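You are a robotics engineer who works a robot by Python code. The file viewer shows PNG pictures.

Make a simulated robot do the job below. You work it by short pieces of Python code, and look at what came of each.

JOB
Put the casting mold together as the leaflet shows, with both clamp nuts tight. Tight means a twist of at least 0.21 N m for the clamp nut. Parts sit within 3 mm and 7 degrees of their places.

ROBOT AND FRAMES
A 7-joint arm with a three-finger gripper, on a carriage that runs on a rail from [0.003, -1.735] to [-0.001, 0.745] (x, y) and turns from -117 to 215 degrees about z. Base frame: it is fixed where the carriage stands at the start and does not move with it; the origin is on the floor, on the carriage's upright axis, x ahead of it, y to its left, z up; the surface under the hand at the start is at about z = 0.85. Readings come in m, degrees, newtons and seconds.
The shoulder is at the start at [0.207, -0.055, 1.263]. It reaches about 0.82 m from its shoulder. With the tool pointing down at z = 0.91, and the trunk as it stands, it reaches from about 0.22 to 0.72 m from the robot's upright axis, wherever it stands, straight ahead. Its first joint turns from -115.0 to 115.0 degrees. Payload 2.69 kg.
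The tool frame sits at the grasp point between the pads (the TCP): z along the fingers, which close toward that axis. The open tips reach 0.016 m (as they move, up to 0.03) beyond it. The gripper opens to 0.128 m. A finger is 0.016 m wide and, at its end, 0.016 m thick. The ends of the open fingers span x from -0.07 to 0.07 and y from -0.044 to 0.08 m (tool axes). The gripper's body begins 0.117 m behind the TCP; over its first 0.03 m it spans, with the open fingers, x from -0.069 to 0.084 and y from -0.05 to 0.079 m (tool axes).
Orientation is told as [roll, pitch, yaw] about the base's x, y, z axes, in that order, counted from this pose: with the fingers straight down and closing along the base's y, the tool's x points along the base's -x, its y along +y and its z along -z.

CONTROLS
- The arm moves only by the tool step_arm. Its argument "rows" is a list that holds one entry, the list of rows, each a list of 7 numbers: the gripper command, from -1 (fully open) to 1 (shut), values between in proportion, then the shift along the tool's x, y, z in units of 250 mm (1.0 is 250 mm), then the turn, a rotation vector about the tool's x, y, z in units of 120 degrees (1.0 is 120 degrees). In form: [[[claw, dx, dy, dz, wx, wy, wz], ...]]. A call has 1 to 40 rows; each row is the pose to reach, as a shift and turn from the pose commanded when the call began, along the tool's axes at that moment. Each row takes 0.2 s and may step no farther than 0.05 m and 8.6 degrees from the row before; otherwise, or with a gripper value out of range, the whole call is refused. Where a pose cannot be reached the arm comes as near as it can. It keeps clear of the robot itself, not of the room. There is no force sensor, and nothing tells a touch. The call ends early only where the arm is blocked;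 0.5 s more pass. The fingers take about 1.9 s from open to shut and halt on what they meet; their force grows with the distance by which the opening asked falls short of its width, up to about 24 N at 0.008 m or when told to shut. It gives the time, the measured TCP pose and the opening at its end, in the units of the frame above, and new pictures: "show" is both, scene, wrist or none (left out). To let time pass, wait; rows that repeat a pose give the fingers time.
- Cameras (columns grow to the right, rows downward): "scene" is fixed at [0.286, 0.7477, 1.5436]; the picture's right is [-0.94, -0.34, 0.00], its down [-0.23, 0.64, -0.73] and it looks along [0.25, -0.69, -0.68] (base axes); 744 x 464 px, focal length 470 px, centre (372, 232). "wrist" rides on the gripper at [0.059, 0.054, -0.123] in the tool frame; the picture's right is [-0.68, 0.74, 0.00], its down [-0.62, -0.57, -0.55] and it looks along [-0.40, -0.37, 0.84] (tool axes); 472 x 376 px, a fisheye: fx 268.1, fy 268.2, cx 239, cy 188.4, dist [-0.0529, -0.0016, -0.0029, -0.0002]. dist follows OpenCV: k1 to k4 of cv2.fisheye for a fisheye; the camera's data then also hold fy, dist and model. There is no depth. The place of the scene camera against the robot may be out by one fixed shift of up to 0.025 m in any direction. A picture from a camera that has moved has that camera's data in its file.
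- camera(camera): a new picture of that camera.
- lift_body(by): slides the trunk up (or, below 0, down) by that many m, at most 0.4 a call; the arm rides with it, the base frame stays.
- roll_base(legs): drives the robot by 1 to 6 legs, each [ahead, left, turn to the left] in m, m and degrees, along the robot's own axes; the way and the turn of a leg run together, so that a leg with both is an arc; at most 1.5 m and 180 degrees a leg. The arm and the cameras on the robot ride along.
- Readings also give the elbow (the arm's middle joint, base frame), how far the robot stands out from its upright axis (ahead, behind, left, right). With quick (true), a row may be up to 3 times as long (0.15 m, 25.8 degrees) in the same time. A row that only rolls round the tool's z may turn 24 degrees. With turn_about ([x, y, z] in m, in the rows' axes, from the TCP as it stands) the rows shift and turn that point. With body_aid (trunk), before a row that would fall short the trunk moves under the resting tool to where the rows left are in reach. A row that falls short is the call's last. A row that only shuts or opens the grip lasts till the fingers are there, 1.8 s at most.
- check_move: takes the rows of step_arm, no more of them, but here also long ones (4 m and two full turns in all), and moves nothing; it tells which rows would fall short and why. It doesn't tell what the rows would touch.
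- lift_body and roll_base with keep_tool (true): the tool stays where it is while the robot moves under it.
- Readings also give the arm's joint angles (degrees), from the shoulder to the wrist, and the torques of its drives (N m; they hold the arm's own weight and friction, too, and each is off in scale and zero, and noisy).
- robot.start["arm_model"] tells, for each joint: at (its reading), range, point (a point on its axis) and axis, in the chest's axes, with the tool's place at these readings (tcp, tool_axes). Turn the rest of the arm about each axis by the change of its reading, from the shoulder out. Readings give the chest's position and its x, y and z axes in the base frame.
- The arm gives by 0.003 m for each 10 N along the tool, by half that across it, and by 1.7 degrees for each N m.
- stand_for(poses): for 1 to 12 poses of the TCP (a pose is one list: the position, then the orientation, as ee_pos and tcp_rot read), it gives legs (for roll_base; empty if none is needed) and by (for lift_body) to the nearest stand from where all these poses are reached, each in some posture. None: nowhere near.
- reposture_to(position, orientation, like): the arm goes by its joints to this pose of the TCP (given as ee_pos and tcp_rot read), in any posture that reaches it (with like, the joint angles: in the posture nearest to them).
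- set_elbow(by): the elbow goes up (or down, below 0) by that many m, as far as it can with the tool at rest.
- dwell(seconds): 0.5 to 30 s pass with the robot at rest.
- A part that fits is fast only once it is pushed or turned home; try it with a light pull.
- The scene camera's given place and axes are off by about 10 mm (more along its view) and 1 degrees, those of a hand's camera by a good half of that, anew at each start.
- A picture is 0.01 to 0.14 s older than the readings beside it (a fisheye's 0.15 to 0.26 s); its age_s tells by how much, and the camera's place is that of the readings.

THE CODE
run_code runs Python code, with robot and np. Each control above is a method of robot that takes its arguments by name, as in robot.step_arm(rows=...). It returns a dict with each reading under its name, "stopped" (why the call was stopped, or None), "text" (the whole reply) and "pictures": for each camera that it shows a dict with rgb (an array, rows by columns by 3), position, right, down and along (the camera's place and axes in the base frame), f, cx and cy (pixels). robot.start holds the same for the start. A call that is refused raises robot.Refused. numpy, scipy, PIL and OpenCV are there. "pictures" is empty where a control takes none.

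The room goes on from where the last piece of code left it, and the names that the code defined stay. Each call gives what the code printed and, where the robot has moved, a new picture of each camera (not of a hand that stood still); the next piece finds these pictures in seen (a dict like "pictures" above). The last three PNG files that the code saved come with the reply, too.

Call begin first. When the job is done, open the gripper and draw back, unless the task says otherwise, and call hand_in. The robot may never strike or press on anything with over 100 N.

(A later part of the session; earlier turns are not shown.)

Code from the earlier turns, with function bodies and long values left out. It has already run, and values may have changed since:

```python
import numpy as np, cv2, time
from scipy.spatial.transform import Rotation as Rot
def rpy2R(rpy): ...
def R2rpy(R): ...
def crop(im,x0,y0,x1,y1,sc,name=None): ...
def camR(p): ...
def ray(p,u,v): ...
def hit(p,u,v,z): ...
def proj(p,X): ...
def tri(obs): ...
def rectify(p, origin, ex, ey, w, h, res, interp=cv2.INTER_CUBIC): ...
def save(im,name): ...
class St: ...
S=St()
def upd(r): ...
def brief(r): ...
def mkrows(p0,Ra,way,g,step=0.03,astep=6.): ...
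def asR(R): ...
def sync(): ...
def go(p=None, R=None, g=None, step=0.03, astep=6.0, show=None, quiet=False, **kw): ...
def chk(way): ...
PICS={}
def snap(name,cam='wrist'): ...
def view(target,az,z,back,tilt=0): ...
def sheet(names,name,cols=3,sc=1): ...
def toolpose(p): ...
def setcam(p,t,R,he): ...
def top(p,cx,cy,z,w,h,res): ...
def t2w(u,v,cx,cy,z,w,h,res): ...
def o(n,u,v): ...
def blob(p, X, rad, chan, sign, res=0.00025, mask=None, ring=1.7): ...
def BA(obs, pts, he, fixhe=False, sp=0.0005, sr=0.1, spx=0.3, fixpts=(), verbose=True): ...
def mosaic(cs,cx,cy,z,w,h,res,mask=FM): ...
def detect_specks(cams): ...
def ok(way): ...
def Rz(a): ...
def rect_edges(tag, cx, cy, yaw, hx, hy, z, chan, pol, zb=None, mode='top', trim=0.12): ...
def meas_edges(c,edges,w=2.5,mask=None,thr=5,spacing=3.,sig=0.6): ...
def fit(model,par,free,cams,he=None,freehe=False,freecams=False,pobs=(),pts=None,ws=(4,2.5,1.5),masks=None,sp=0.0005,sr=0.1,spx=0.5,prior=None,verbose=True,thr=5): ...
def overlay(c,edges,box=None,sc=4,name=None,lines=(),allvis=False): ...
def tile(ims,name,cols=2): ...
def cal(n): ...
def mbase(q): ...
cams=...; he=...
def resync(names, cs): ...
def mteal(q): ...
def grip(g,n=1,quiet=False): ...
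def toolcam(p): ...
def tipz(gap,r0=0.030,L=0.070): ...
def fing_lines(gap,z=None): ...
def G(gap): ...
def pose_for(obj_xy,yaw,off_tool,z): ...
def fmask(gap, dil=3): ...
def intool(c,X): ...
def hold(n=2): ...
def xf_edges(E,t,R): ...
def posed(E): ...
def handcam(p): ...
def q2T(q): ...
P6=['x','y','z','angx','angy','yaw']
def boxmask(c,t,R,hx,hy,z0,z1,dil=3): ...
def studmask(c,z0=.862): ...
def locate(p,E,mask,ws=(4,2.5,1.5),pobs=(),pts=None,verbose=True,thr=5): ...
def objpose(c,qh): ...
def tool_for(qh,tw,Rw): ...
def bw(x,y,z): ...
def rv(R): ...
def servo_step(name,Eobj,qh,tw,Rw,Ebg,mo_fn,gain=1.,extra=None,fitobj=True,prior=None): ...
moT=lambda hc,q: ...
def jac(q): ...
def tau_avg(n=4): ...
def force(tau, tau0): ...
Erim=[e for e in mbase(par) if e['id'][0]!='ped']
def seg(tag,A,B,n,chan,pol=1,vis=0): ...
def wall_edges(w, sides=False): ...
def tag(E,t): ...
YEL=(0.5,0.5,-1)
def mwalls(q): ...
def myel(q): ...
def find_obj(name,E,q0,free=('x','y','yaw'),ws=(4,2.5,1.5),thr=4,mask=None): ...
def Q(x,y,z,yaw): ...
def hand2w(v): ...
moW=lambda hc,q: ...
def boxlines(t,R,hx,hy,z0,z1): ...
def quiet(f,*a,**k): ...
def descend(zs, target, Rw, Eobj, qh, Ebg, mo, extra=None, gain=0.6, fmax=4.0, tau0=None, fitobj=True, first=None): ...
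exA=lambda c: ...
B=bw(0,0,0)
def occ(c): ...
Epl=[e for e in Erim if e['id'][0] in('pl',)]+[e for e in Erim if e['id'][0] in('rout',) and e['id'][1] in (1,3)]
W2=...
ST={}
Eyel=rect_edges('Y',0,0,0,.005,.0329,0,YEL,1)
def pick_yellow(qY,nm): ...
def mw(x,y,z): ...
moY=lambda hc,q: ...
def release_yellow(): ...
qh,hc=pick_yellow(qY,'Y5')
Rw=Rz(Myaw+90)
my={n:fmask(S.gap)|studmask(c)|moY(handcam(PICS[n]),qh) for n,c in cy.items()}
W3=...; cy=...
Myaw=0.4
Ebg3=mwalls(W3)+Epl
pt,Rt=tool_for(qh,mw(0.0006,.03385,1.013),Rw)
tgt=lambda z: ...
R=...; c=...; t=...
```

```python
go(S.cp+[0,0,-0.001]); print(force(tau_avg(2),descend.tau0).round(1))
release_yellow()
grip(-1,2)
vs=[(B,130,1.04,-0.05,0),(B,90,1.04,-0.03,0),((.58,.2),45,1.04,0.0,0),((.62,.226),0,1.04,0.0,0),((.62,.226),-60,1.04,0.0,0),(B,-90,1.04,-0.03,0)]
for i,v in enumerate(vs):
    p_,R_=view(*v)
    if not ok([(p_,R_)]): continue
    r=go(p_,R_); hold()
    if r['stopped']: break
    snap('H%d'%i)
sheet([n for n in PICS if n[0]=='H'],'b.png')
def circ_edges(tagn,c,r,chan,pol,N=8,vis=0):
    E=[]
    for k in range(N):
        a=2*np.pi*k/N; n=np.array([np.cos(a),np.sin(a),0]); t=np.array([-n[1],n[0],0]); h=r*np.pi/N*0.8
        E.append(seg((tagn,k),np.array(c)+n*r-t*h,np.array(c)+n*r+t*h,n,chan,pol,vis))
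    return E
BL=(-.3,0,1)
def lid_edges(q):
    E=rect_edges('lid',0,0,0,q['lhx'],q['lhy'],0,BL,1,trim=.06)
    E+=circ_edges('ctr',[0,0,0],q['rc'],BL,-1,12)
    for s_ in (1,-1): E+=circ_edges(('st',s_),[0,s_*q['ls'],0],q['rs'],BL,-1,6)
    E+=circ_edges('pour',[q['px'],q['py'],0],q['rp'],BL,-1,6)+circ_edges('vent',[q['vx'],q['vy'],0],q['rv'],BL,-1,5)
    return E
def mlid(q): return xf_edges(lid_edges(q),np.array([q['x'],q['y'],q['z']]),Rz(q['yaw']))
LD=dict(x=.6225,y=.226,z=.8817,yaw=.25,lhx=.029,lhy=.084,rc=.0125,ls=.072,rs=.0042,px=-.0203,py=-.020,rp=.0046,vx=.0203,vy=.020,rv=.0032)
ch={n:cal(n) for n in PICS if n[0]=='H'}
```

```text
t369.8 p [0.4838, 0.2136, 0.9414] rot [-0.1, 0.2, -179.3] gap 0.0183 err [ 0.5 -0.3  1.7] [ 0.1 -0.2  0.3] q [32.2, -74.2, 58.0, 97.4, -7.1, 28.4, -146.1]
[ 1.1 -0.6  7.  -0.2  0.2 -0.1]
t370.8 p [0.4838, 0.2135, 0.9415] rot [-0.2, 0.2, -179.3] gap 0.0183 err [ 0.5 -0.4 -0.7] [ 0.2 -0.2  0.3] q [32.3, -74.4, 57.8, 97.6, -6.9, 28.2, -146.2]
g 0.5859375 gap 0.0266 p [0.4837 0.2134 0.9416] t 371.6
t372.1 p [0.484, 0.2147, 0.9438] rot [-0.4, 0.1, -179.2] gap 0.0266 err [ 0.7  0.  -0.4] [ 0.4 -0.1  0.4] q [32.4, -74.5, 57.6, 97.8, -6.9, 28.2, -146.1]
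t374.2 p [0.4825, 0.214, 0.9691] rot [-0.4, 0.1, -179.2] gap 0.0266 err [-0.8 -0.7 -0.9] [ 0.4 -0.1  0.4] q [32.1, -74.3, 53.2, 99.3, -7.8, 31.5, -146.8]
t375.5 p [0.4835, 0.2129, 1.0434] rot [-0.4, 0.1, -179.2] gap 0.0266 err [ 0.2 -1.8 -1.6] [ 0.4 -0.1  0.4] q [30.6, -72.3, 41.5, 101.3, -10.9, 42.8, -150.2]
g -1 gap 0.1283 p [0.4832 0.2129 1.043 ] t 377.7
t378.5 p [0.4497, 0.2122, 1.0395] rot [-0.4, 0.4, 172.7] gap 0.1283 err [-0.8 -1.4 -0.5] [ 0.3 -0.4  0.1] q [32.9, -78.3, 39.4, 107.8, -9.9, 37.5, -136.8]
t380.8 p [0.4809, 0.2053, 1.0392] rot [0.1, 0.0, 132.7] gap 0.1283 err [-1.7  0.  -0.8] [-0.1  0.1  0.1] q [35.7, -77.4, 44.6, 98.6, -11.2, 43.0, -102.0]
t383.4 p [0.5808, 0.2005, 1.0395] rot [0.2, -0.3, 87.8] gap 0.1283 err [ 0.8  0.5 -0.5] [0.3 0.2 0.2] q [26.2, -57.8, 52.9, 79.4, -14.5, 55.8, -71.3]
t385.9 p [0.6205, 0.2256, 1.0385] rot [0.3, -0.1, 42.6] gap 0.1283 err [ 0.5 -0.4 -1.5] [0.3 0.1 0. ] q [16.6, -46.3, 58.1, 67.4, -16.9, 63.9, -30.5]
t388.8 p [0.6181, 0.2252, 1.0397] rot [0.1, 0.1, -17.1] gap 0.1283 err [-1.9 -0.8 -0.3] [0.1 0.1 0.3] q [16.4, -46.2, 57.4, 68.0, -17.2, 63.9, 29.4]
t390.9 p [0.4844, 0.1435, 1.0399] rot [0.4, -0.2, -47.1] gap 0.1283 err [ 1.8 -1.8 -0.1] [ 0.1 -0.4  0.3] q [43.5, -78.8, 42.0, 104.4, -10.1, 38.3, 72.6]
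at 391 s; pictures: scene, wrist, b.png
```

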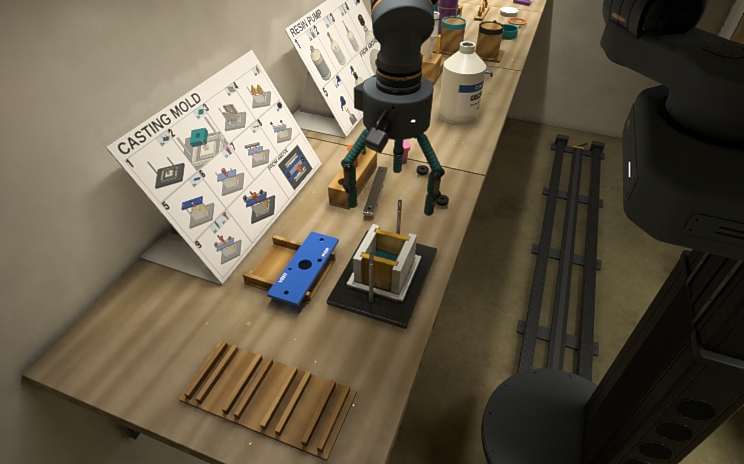

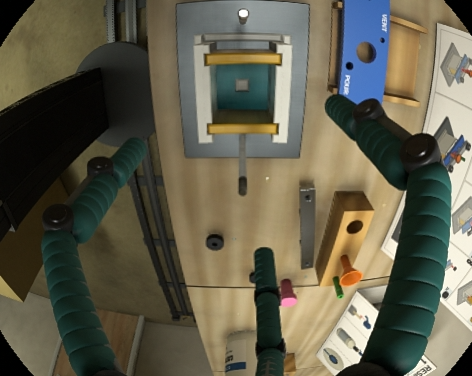

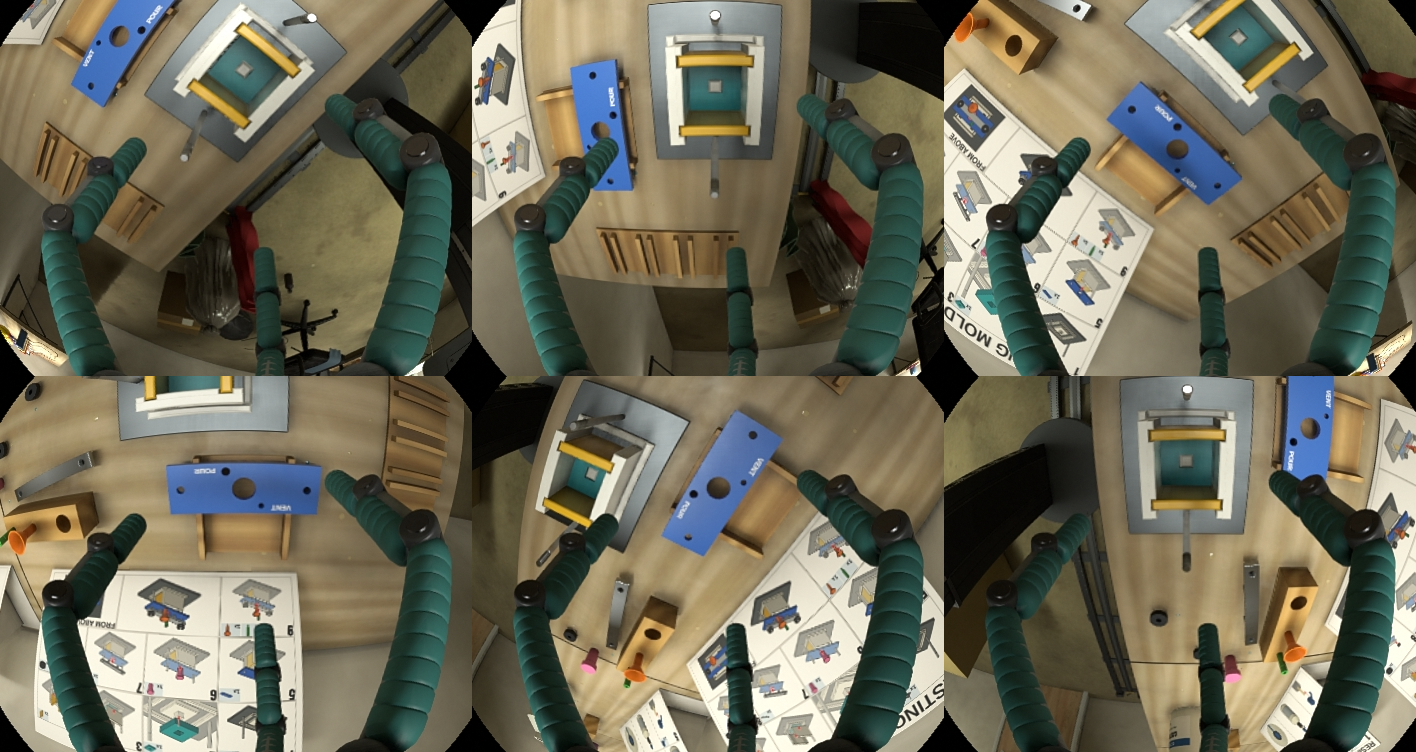

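```python
def mbox(q):
    E=[]
    for k in '12': E+=rect_edges('Y'+k,q['y%sx'%k],q['y%sy'%k],q['y%syaw'%k],.005,.0329,q['y%sz'%k],YEL,1)
    return E
a=mw(0,-.0335,0); b=mw(0,.0335,0)
ALL=dict(W3); ALL.update(LD); ALL.update(y1x=a[0],y1y=a[1],y1yaw=90.4,y1z=.932,y2x=b[0],y2y=b[1],y2yaw=90.4,y2z=.932)
fr=['ax','ay','ayaw','cx','cy','cyaw','wz','y1x','y1y','y1yaw','y1z','y2x','y2y','y2yaw','y2z']+list(LD)
ALL,_,ch,_=fit(lambda q:mwalls(q)+mbox(q)+mlid(q)+Epl,ALL,fr,ch,he=he,freecams=True,masks={n:occ(c) for n,c in ch.items()},ws=(3,2,1.5),thr=4)
resync(list(ch),ch)
tile([top(ch['H3'],.64,.226,.876,.2,.17,.00028),top(ch['H4'],.64,.226,.876,.2,.17,.00028),top(cams['C0'],.64,.226,.876,.2,.17,.00028),top(cams['D5'],.64,.226,.876,.2,.17,.00028)],'a.png')
# elevation of the near edge
xn=ALL['x']-ALL['lhx']
ims=[rectify(c,[xn,.226+.1,.89],[0,-1,0],[0,0,-1],.2,.045,.00015) for c in [cams['C0'],cams['D0'],cal('W10'),cal('T8'),cal('T14')]]
tile(ims,'b.png',1)
```

```text
edges 1438 med px 0.12 ax=518.63(0.08) ay=176.05(0.10) ayaw=180.19(0.08) cx=446.82(0.10) cy=175.27(0.12) cyaw=0.27(0.10) wz=933.14(0.23) y1x=482.58(0.12) y1y=141.54(0.09) y1yaw=90.81(0.16) y1z=931.81(0.27) y2x=482.79(0.12) y2y=209.51(0.09) y2yaw=90.81(0.15) y2z=931.73(0.25) x=622.73(0.17) y=225.97(0.12) z=881.44(0.38) yaw=0.21(0.07) lhx=30.23(0.07) lhy=87.31(0.13) rc=13.08(0.08) ls=72.19(0.22) rs=4.31(0.13) px=-20.58(0.18) py=-20.03(0.19) rp=4.41(0.12) vx=20.30(200.00) vy=20.00(200.00) rv=3.20(200.00)
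pose rms [0.5  0.63 0.23 0.06 0.05 0.05]
resync [ 0.29 -1.02 -0.75  0.11  0.01  0.22] [0.72733504 0.68284802 0.57749148 0.11051854 0.11206417 0.06260858]
at 391 s; pictures: a.png, b.png
```

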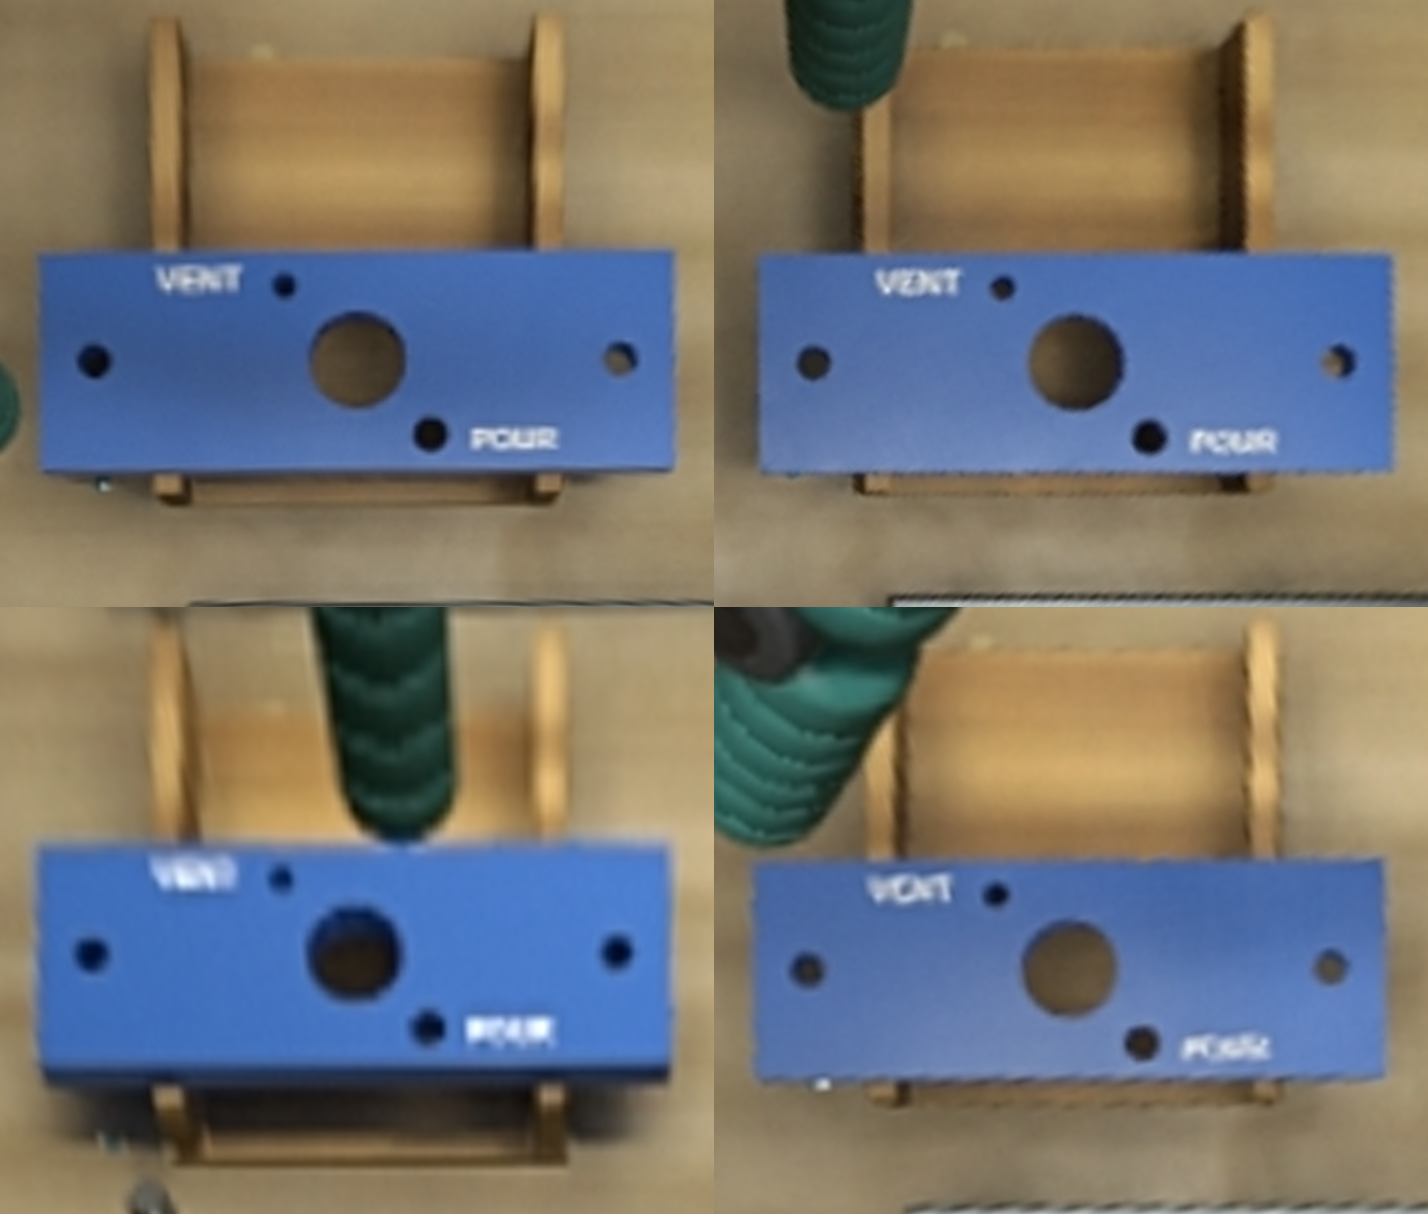

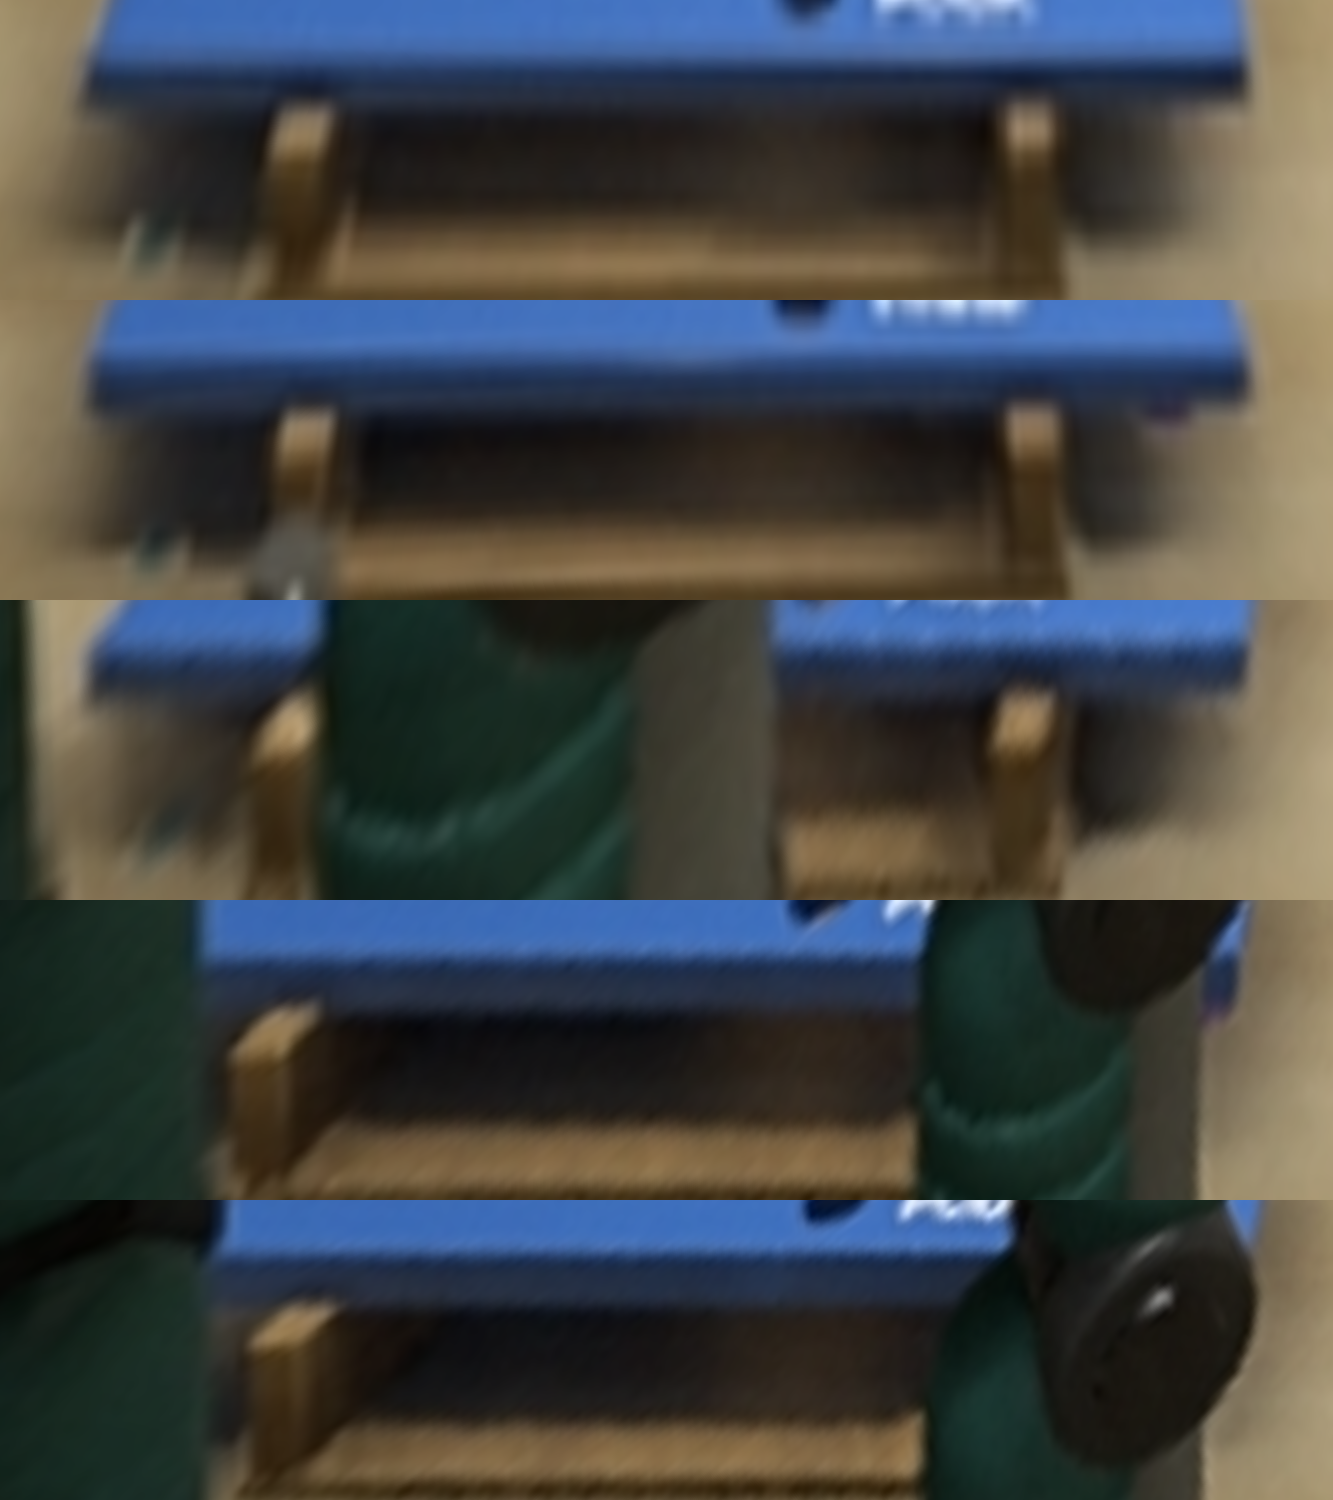

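```python
for k in LD: LD[k]=ALL[k]
LD.update(ls=.072,vx=.0205,vy=.020)
Elid=lid_edges(LD)
qL=Q(LD['x'],LD['y'],LD['z'],LD['yaw'])
grip(G(0.104))
pL,RL=pose_for((qL['x'],qL['y']),90.2,(-0.023,0.0127+0.0012),1.04)
go([0.56,0.2,1.05],20); go(pL,RL)
if ok([(pL-[0,0,.14],RL)]):
    pL[2]=0.94; go(pL); hold(4)
    c,qL,th=find_obj('Li1',Elid,qL)
    overlay(c,posed(Elid)(qL),[60,20,400,290],4,'a.png',lines=[x@c['TR'].T+c['T'] for x in fing_lines(S.gap)])
```

```text
g -0.625 gap 0.104 p [0.4846 0.1438 1.0397] t 392.2
t395.0 p [0.5596, 0.2003, 1.0522] rot [-0.1, 0.1, 20.2] gap 0.104 err [-0.4  0.3  2.2] [-0.1  0.1  0.2] q [27.7, -61.3, 48.6, 84.6, -14.6, 54.7, -1.1]
t397.8 p [0.6363, 0.2027, 1.0397] rot [0.0, 0.1, 90.3] gap 0.104 err [-0.4 -0.3 -0.3] [-0.1 -0.   0.1] q [16.4, -43.1, 58.3, 65.9, -17.9, 65.5, -81.5]
t399.1 p [0.6355, 0.2036, 0.9387] rot [0.0, 0.1, 90.1] gap 0.104 err [-1.2  0.6 -1.3] [-0.1 -0.  -0.1] q [18.2, -45.3, 74.5, 59.1, -14.6, 54.2, -77.3]
edges 95 med px 0.17 x=622.97(0.07) y=226.49(0.07) yaw=0.33(0.09)
Li1 in hand [ 23.5  13.7 -57.8] rel yaw [  0.2   0.  -89.9]
at 400 s; pictures: scene, wrist, a.png
```

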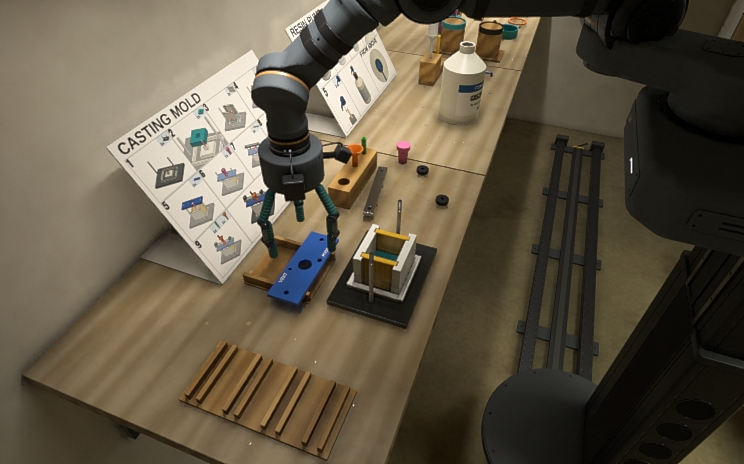

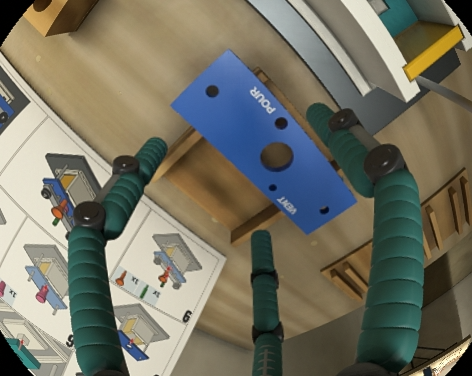

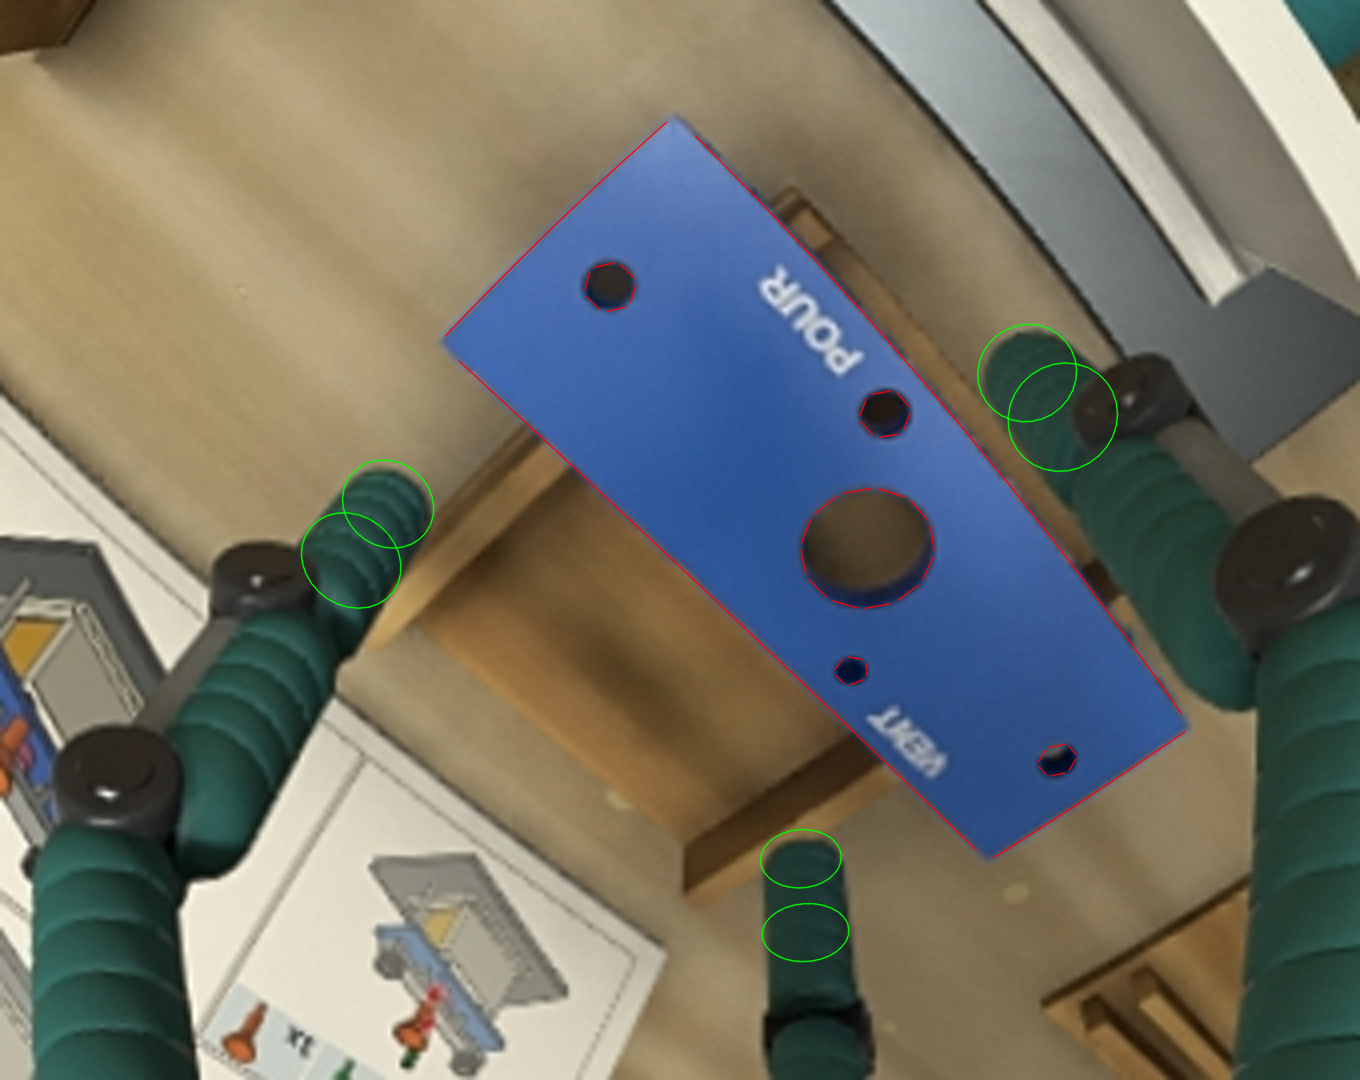

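```python
p1=S.cp+hand2w([0,0.0012,0]); p1[2]=0.9003; go(p1,step=0.008); hold()
for it in range(3):
    c,qL,th=find_obj('Li2',Elid,qL,free=('x','y','z','yaw'))
    e=th-[0.023,0.0127,-0.0188]
    assert np.abs(e).max()<0.004
    if np.abs(e[1:]).max()<0.0007: break
    go(S.cp+hand2w(e*[0,1,1])*0.8); hold()
tau0=tau_avg(2)
for gp in (0.096,0.090,0.086,0.082,0.074): grip(G(gp))
print(force(tau_avg(2),tau0).round(2))
p1=S.cp.copy(); p1[2]=0.92; go(p1,step=0.004); hold()
p=snap('Li3'); hc=handcam(p); mk=fmask(S.gap,2)
qh=Q(th[0],.0127,th[2],-90)
qh,_,_,_=fit(posed(Elid),qh,P6,{'a':hc},masks=mk,ws=(4,2.5,1.5),prior={'angx':(0,1),'angy':(0,1)},thr=4)
overlay(hc,posed(Elid)(qh),[100,20,420,290],4,'a.png')
```

```text
t401.5 p [0.6359, 0.2035, 0.9018] rot [-0.1, 0.1, 90.0] gap 0.104 err [0.4 0.5 1.5] [-0.1 -0.1 -0.2] q [16.4, -43.2, 80.4, 56.0, -13.5, 50.8, -76.7]
edges 94 med px 0.19 x=623.20(0.07) y=226.62(0.07) z=882.47(0.15) yaw=0.36(0.08)
Li2 in hand [ 23.   12.8 -17.8] rel yaw [  0.2   0.  -89.9]
t402.5 p [0.6344, 0.2023, 0.9016] rot [-0.1, 0.1, 90.3] gap 0.104 err [-1.1 -0.7  0.5] [-0.1 -0.1  0.1] q [16.6, -43.4, 80.2, 56.2, -13.5, 50.7, -76.7]
edges 94 med px 0.17 x=621.99(0.07) y=226.22(0.07) z=882.13(0.15) yaw=0.34(0.08)
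Li2 in hand [ 23.   12.7 -18.9] rel yaw [  0.2   0.  -89.9]
g -0.5 gap 0.096 p [0.6343 0.2022 0.9014] t 404.2
g -0.40625 gap 0.0901 p [0.6343 0.2022 0.9014] t 404.8
g -0.3437499999999998 gap 0.0864 p [0.6343 0.2022 0.9014] t 405.4
g -0.28125 gap 0.085 p [0.6343 0.2022 0.9015] t 406.0
g -0.15625 gap 0.085 p [0.6342 0.2022 0.9016] t 406.6
[-0.31  0.07  0.23 -0.13 -0.06 -0.03]
t408.5 p [0.6348, 0.2031, 0.9199] rot [-0.1, 0.1, 90.3] gap 0.085 err [-0.7  0.1 -0.1] [-0.1 -0.1  0.1] q [17.6, -44.6, 77.1, 58.5, -13.9, 51.7, -76.7]
edges 77 med px 0.19 x=22.95(0.08) y=12.72(0.10) z=-19.26(0.22) angx=0.17(0.20) angy=-0.14(0.43) yaw=-89.93(0.10)
at 409 s; pictures: scene, wrist, a.png
```

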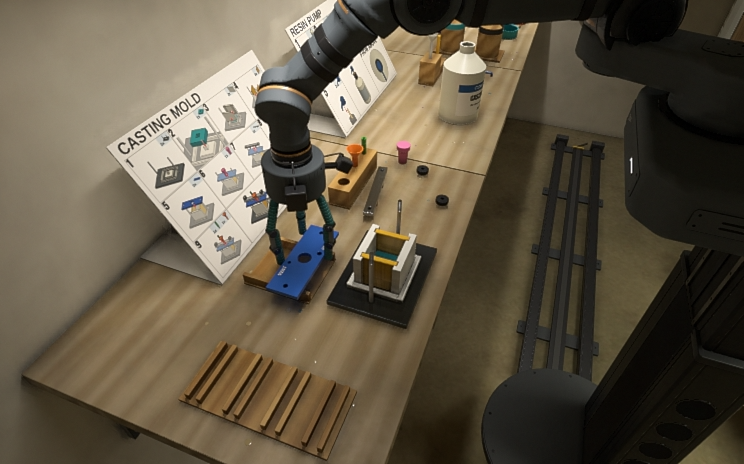

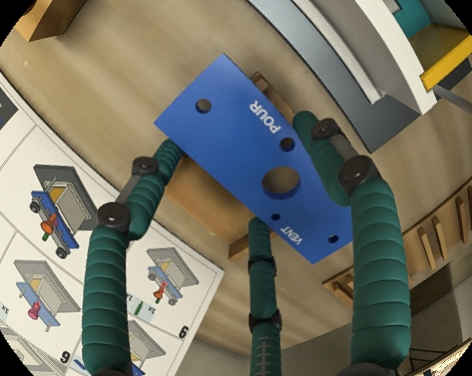

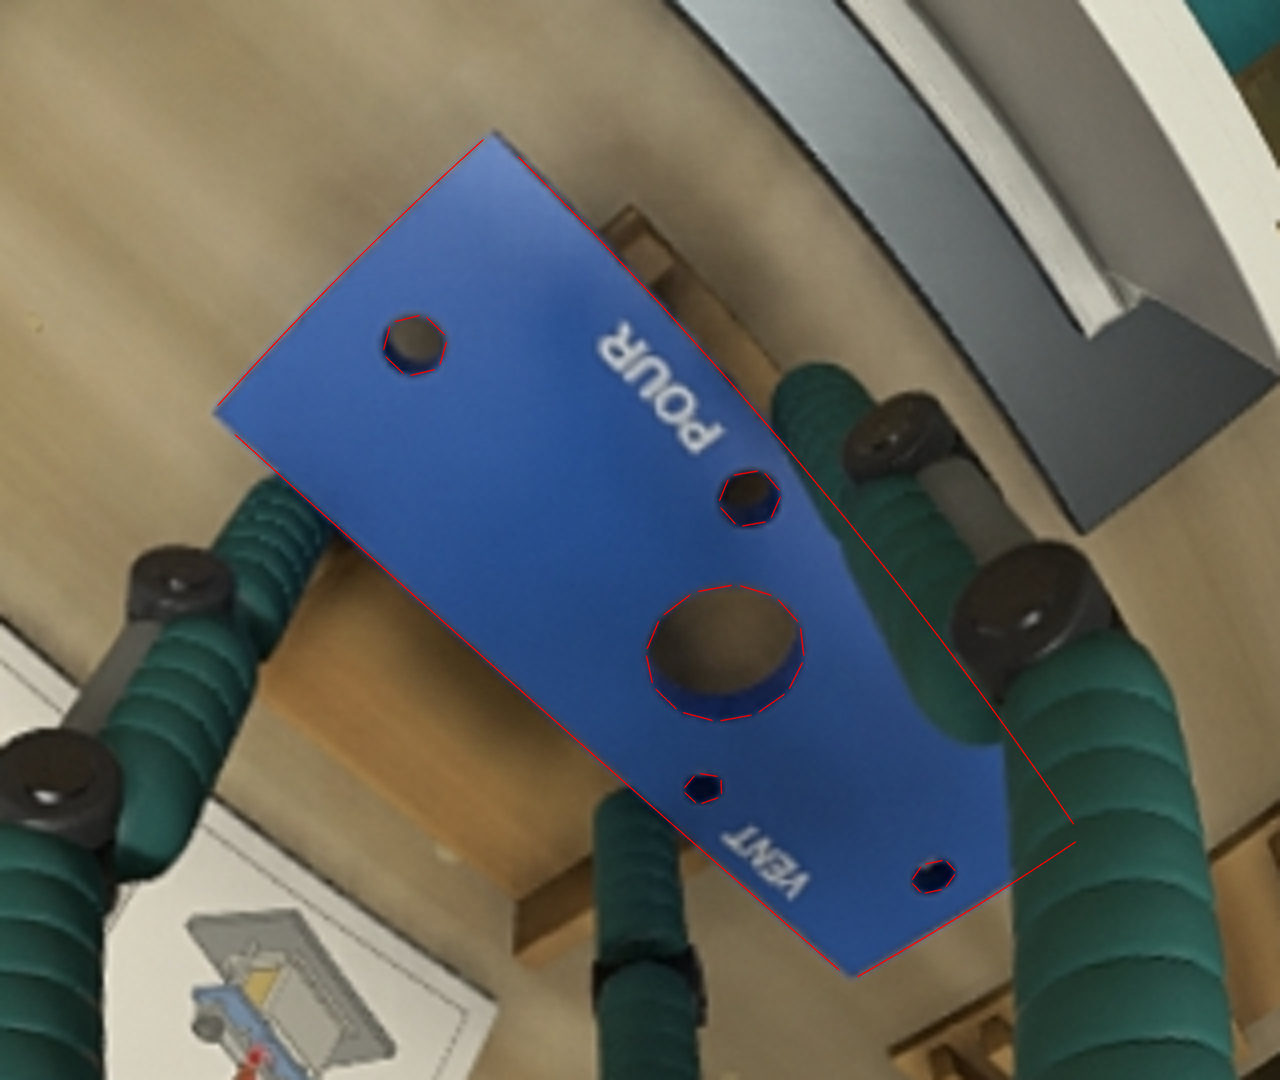

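```python
p1=S.cp.copy(); p1[2]=1.045; go(p1,step=0.02)
Sc=(ST[1]+ST[-1])/2; Syaw=0.27
def sw(x,y,z): return np.array([Sc[0],Sc[1],z])+Rz(Syaw)@[x,y,0]
Rw=Rz(Syaw)
pt,Rt=tool_for(qh,sw(0,0,1.025),Rw); go(pt,Rt,step=0.02)
pt,Rt=tool_for(qh,sw(0,0,1.005),Rw); go(pt,Rt,step=0.01); hold()
Eplate=[e for e in Erim if e['id'][0]=='pl']
Ebg4=mwalls(ALL)+Eplate+[e for e in Erim if e['id'][0]=='rout']
moL=lambda hc,q: boxmask(hc,*q2T(q),.0305,.0875,-.006,0,3)
def exBox(c):
    # side faces of the wall box hide the rim and plate behind them
    t=mw(0,0,.933); return boxmask(c,t,Rz(Myaw),.043,.048,-.06,0,0)&~boxmask(c,t,Rz(Myaw),.043,.048,-.0001,0,4)
c,q2,t,R=servo_step('Li4',Elid,qh,sw(0,0,1.005),Rw,Ebg4,moL,extra=exBox)
overlay(c,Ebg4+xf_edges(Elid,t,R),[100,0,420,290],4,'a.png')
```

```text
t410.9 p [0.6355, 0.203, 1.0462] rot [-0.1, 0.1, 90.3] gap 0.085 err [ 0.  -0.   1.2] [-0.1 -0.1  0.1] q [17.7, -44.8, 59.3, 65.0, -18.0, 65.3, -80.9]
t413.1 p [0.4948, 0.1544, 1.0445] rot [0.0, 0.3, 90.2] gap 0.085 err [-0.7  1.8  0.2] [-0.1 -0.1 -0. ] q [41.4, -76.7, 43.8, 100.7, -11.0, 41.4, -65.4]
t413.8 p [0.4962, 0.1531, 1.0237] rot [0.1, 0.3, 90.2] gap 0.085 err [ 0.7  0.5 -0.6] [-0.1 -0.  -0. ] q [41.6, -76.7, 47.0, 100.4, -10.2, 38.1, -64.6]
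edges 70 med px 0.25 x=23.09(0.09) y=12.54(0.10) z=-19.44(0.20) angx=0.10(0.21) angy=-0.47(0.38) yaw=-90.02(0.11)
edges 61 med px 0.2 
pose rms [0.45 0.42 0.08 0.03 0.03 0.02]
Li4 obj err [ 0.2   0.67 -0.49] [-0.21 -0.48 -0.13] tool-cmd [-0.04  0.57 -0.22] tau [ -0.16  -0.78 -14.82  -4.43   0.05   0.12  -0.11]
at 414 s; pictures: scene, wrist, a.png
```

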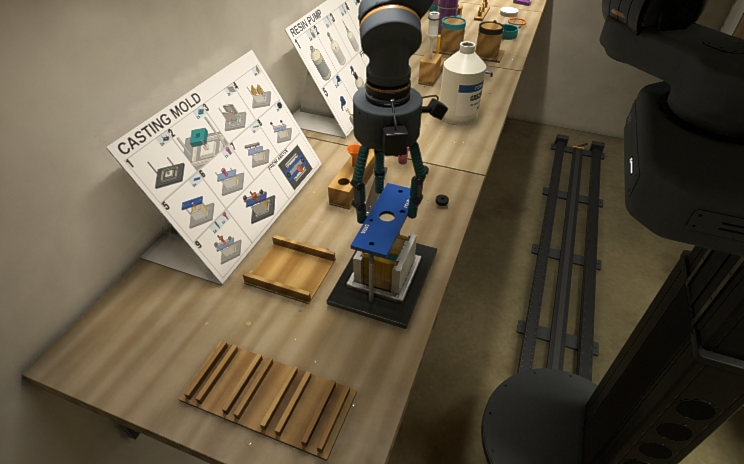

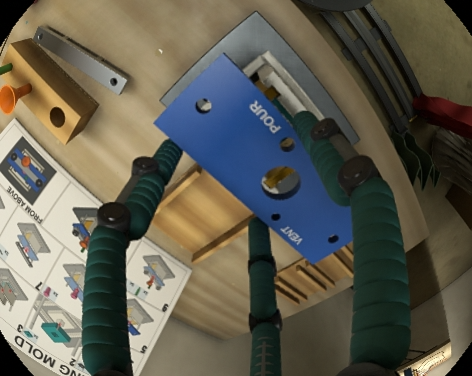

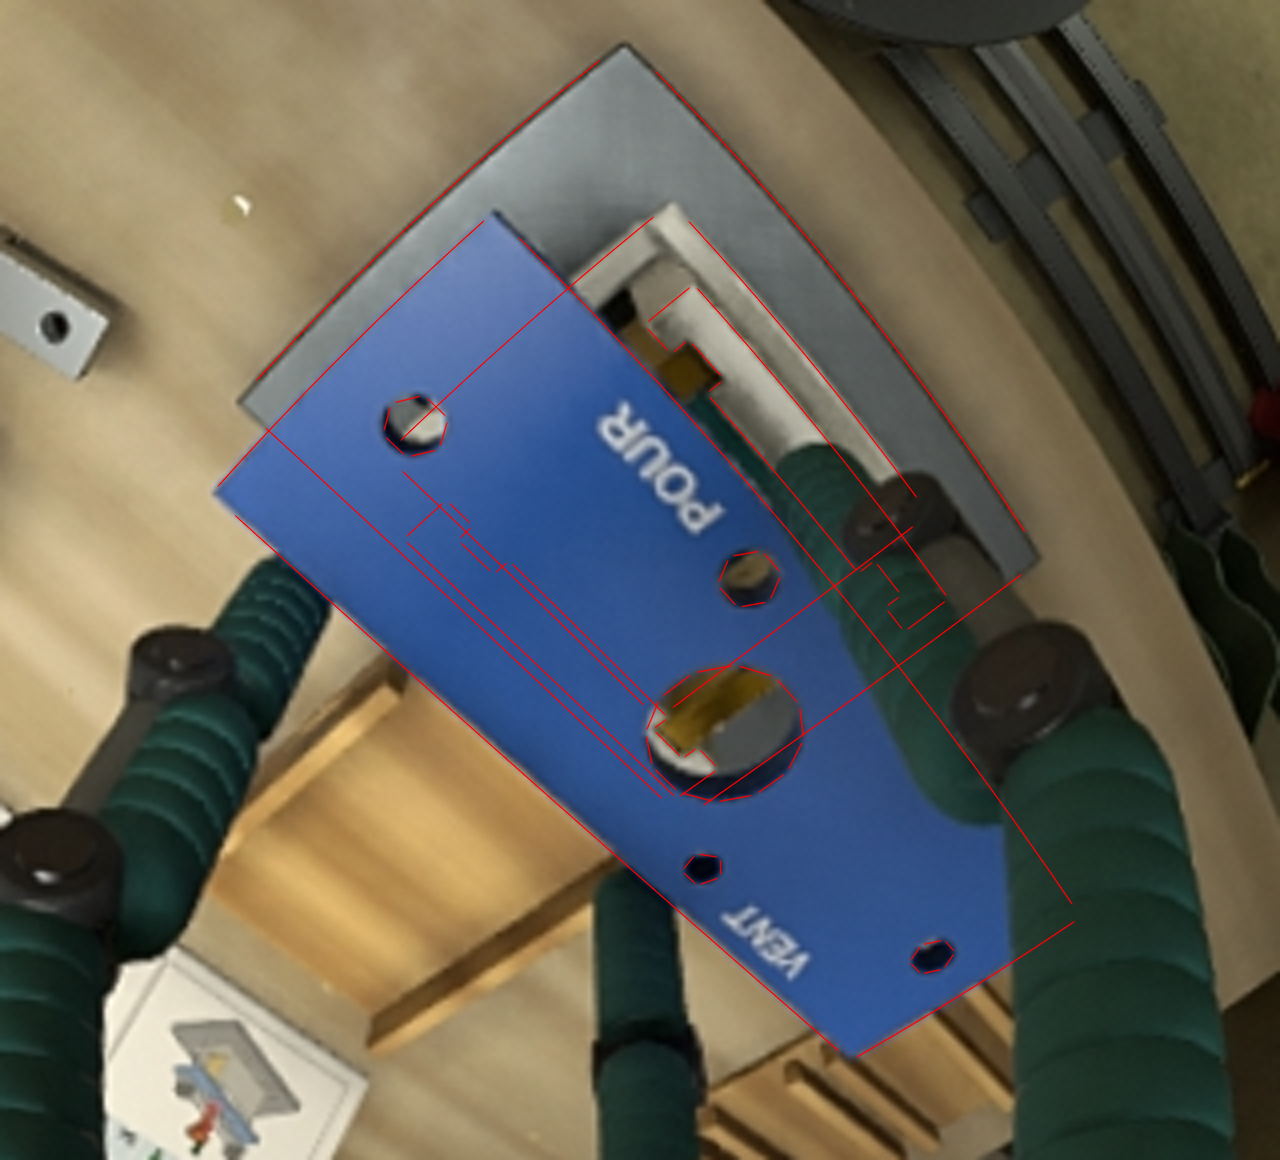

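```python
tgt=lambda z: sw(0,0,z)
c,q2,t,R=descend([1.000,.997,.995,.9935,.9925,.9915,.9905,.9895,.988,.986],tgt,Rw,Elid,qh,Ebg4,moL,extra=exBox,gain=0.5,fmax=2.2,first=[0,.0005,0])
a=np.linspace(0,2*np.pi,30); ring=lambda X,r: np.array(X)+r*np.stack([np.cos(a),np.sin(a),0*a],1)
overlay(c,xf_edges(Elid,t,R),[150,60,400,270],6,'a.png',lines=[ring(ST[1],.0037),ring(ST[-1],.0037)])
```

```text
z1.0000 err [ 0.4 -0.1  0.4] rot [ 0.2  0.2 -0.3] F [0. 0. 0.] lag 1.6 inhand [np.float64(23.2), np.float64(12.6), np.float64(-19.6)] -90.3
z0.9970 err [-0.9  0.4 -0.3] rot [-0.2 -0.6 -0.1] F [ 0.  0. -0.] lag -0.1 inhand [np.float64(23.0), np.float64(12.5), np.float64(-19.4)] -90.0
z0.9950 err [-0.4 -0.4 -0.1] rot [-0.3 -0.8 -0.1] F [-0.  -0.1  0.3] lag 0.4 inhand [np.float64(23.0), np.float64(12.5), np.float64(-19.3)] -90.1
z0.9935 err [ 0.6 -0.3  0.3] rot [-0.2 -0.8 -0.3] F [-0.2 -0.1  0.5] lag 1.2 inhand [np.float64(23.0), np.float64(12.5), np.float64(-19.3)] -90.2
z0.9925 err [ 0.6 -0.3 -0.2] rot [-0.2 -0.8 -0.3] F [-0.   0.1 -0. ] lag 0.4 inhand [np.float64(23.0), np.float64(12.5), np.float64(-19.3)] -90.2
z0.9915 err [ 0.5  0.6 -0.3] rot [-0.  -0.4 -0.1] F [0.  0.  0.1] lag 0.5 inhand [np.float64(23.1), np.float64(12.5), np.float64(-19.4)] -90.0
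z0.9905 err [-0.3  0.4 -0.4] rot [ 0.2 -0.1 -0.4] F [0.2 0.2 0.2] lag 0.0 inhand [np.float64(23.1), np.float64(12.5), np.float64(-19.6)] -90.4
z0.9895 err [-0.4  0.3 -0.4] rot [ 0.2 -0.2 -0.4] F [0.2 0.2 0. ] lag 0.2 inhand [np.float64(23.1), np.float64(12.5), np.float64(-19.5)] -90.3
z0.9880 err [-0.2  0.1 -0.9] rot [ 0.2 -0.3 -0.3] F [0.2 0.1 0.1] lag 0.2 inhand [np.float64(23.1), np.float64(12.5), np.float64(-19.5)] -90.3
z0.9860 err [-0.1  0.1 -0.2] rot [-0.1 -0.8 -0.2] F [0.3 0.1 0.1] lag -0.1 inhand [np.float64(23.0), np.float64(12.5), np.float64(-19.4)] -90.1
at 426 s; pictures: scene, wrist, a.png
```

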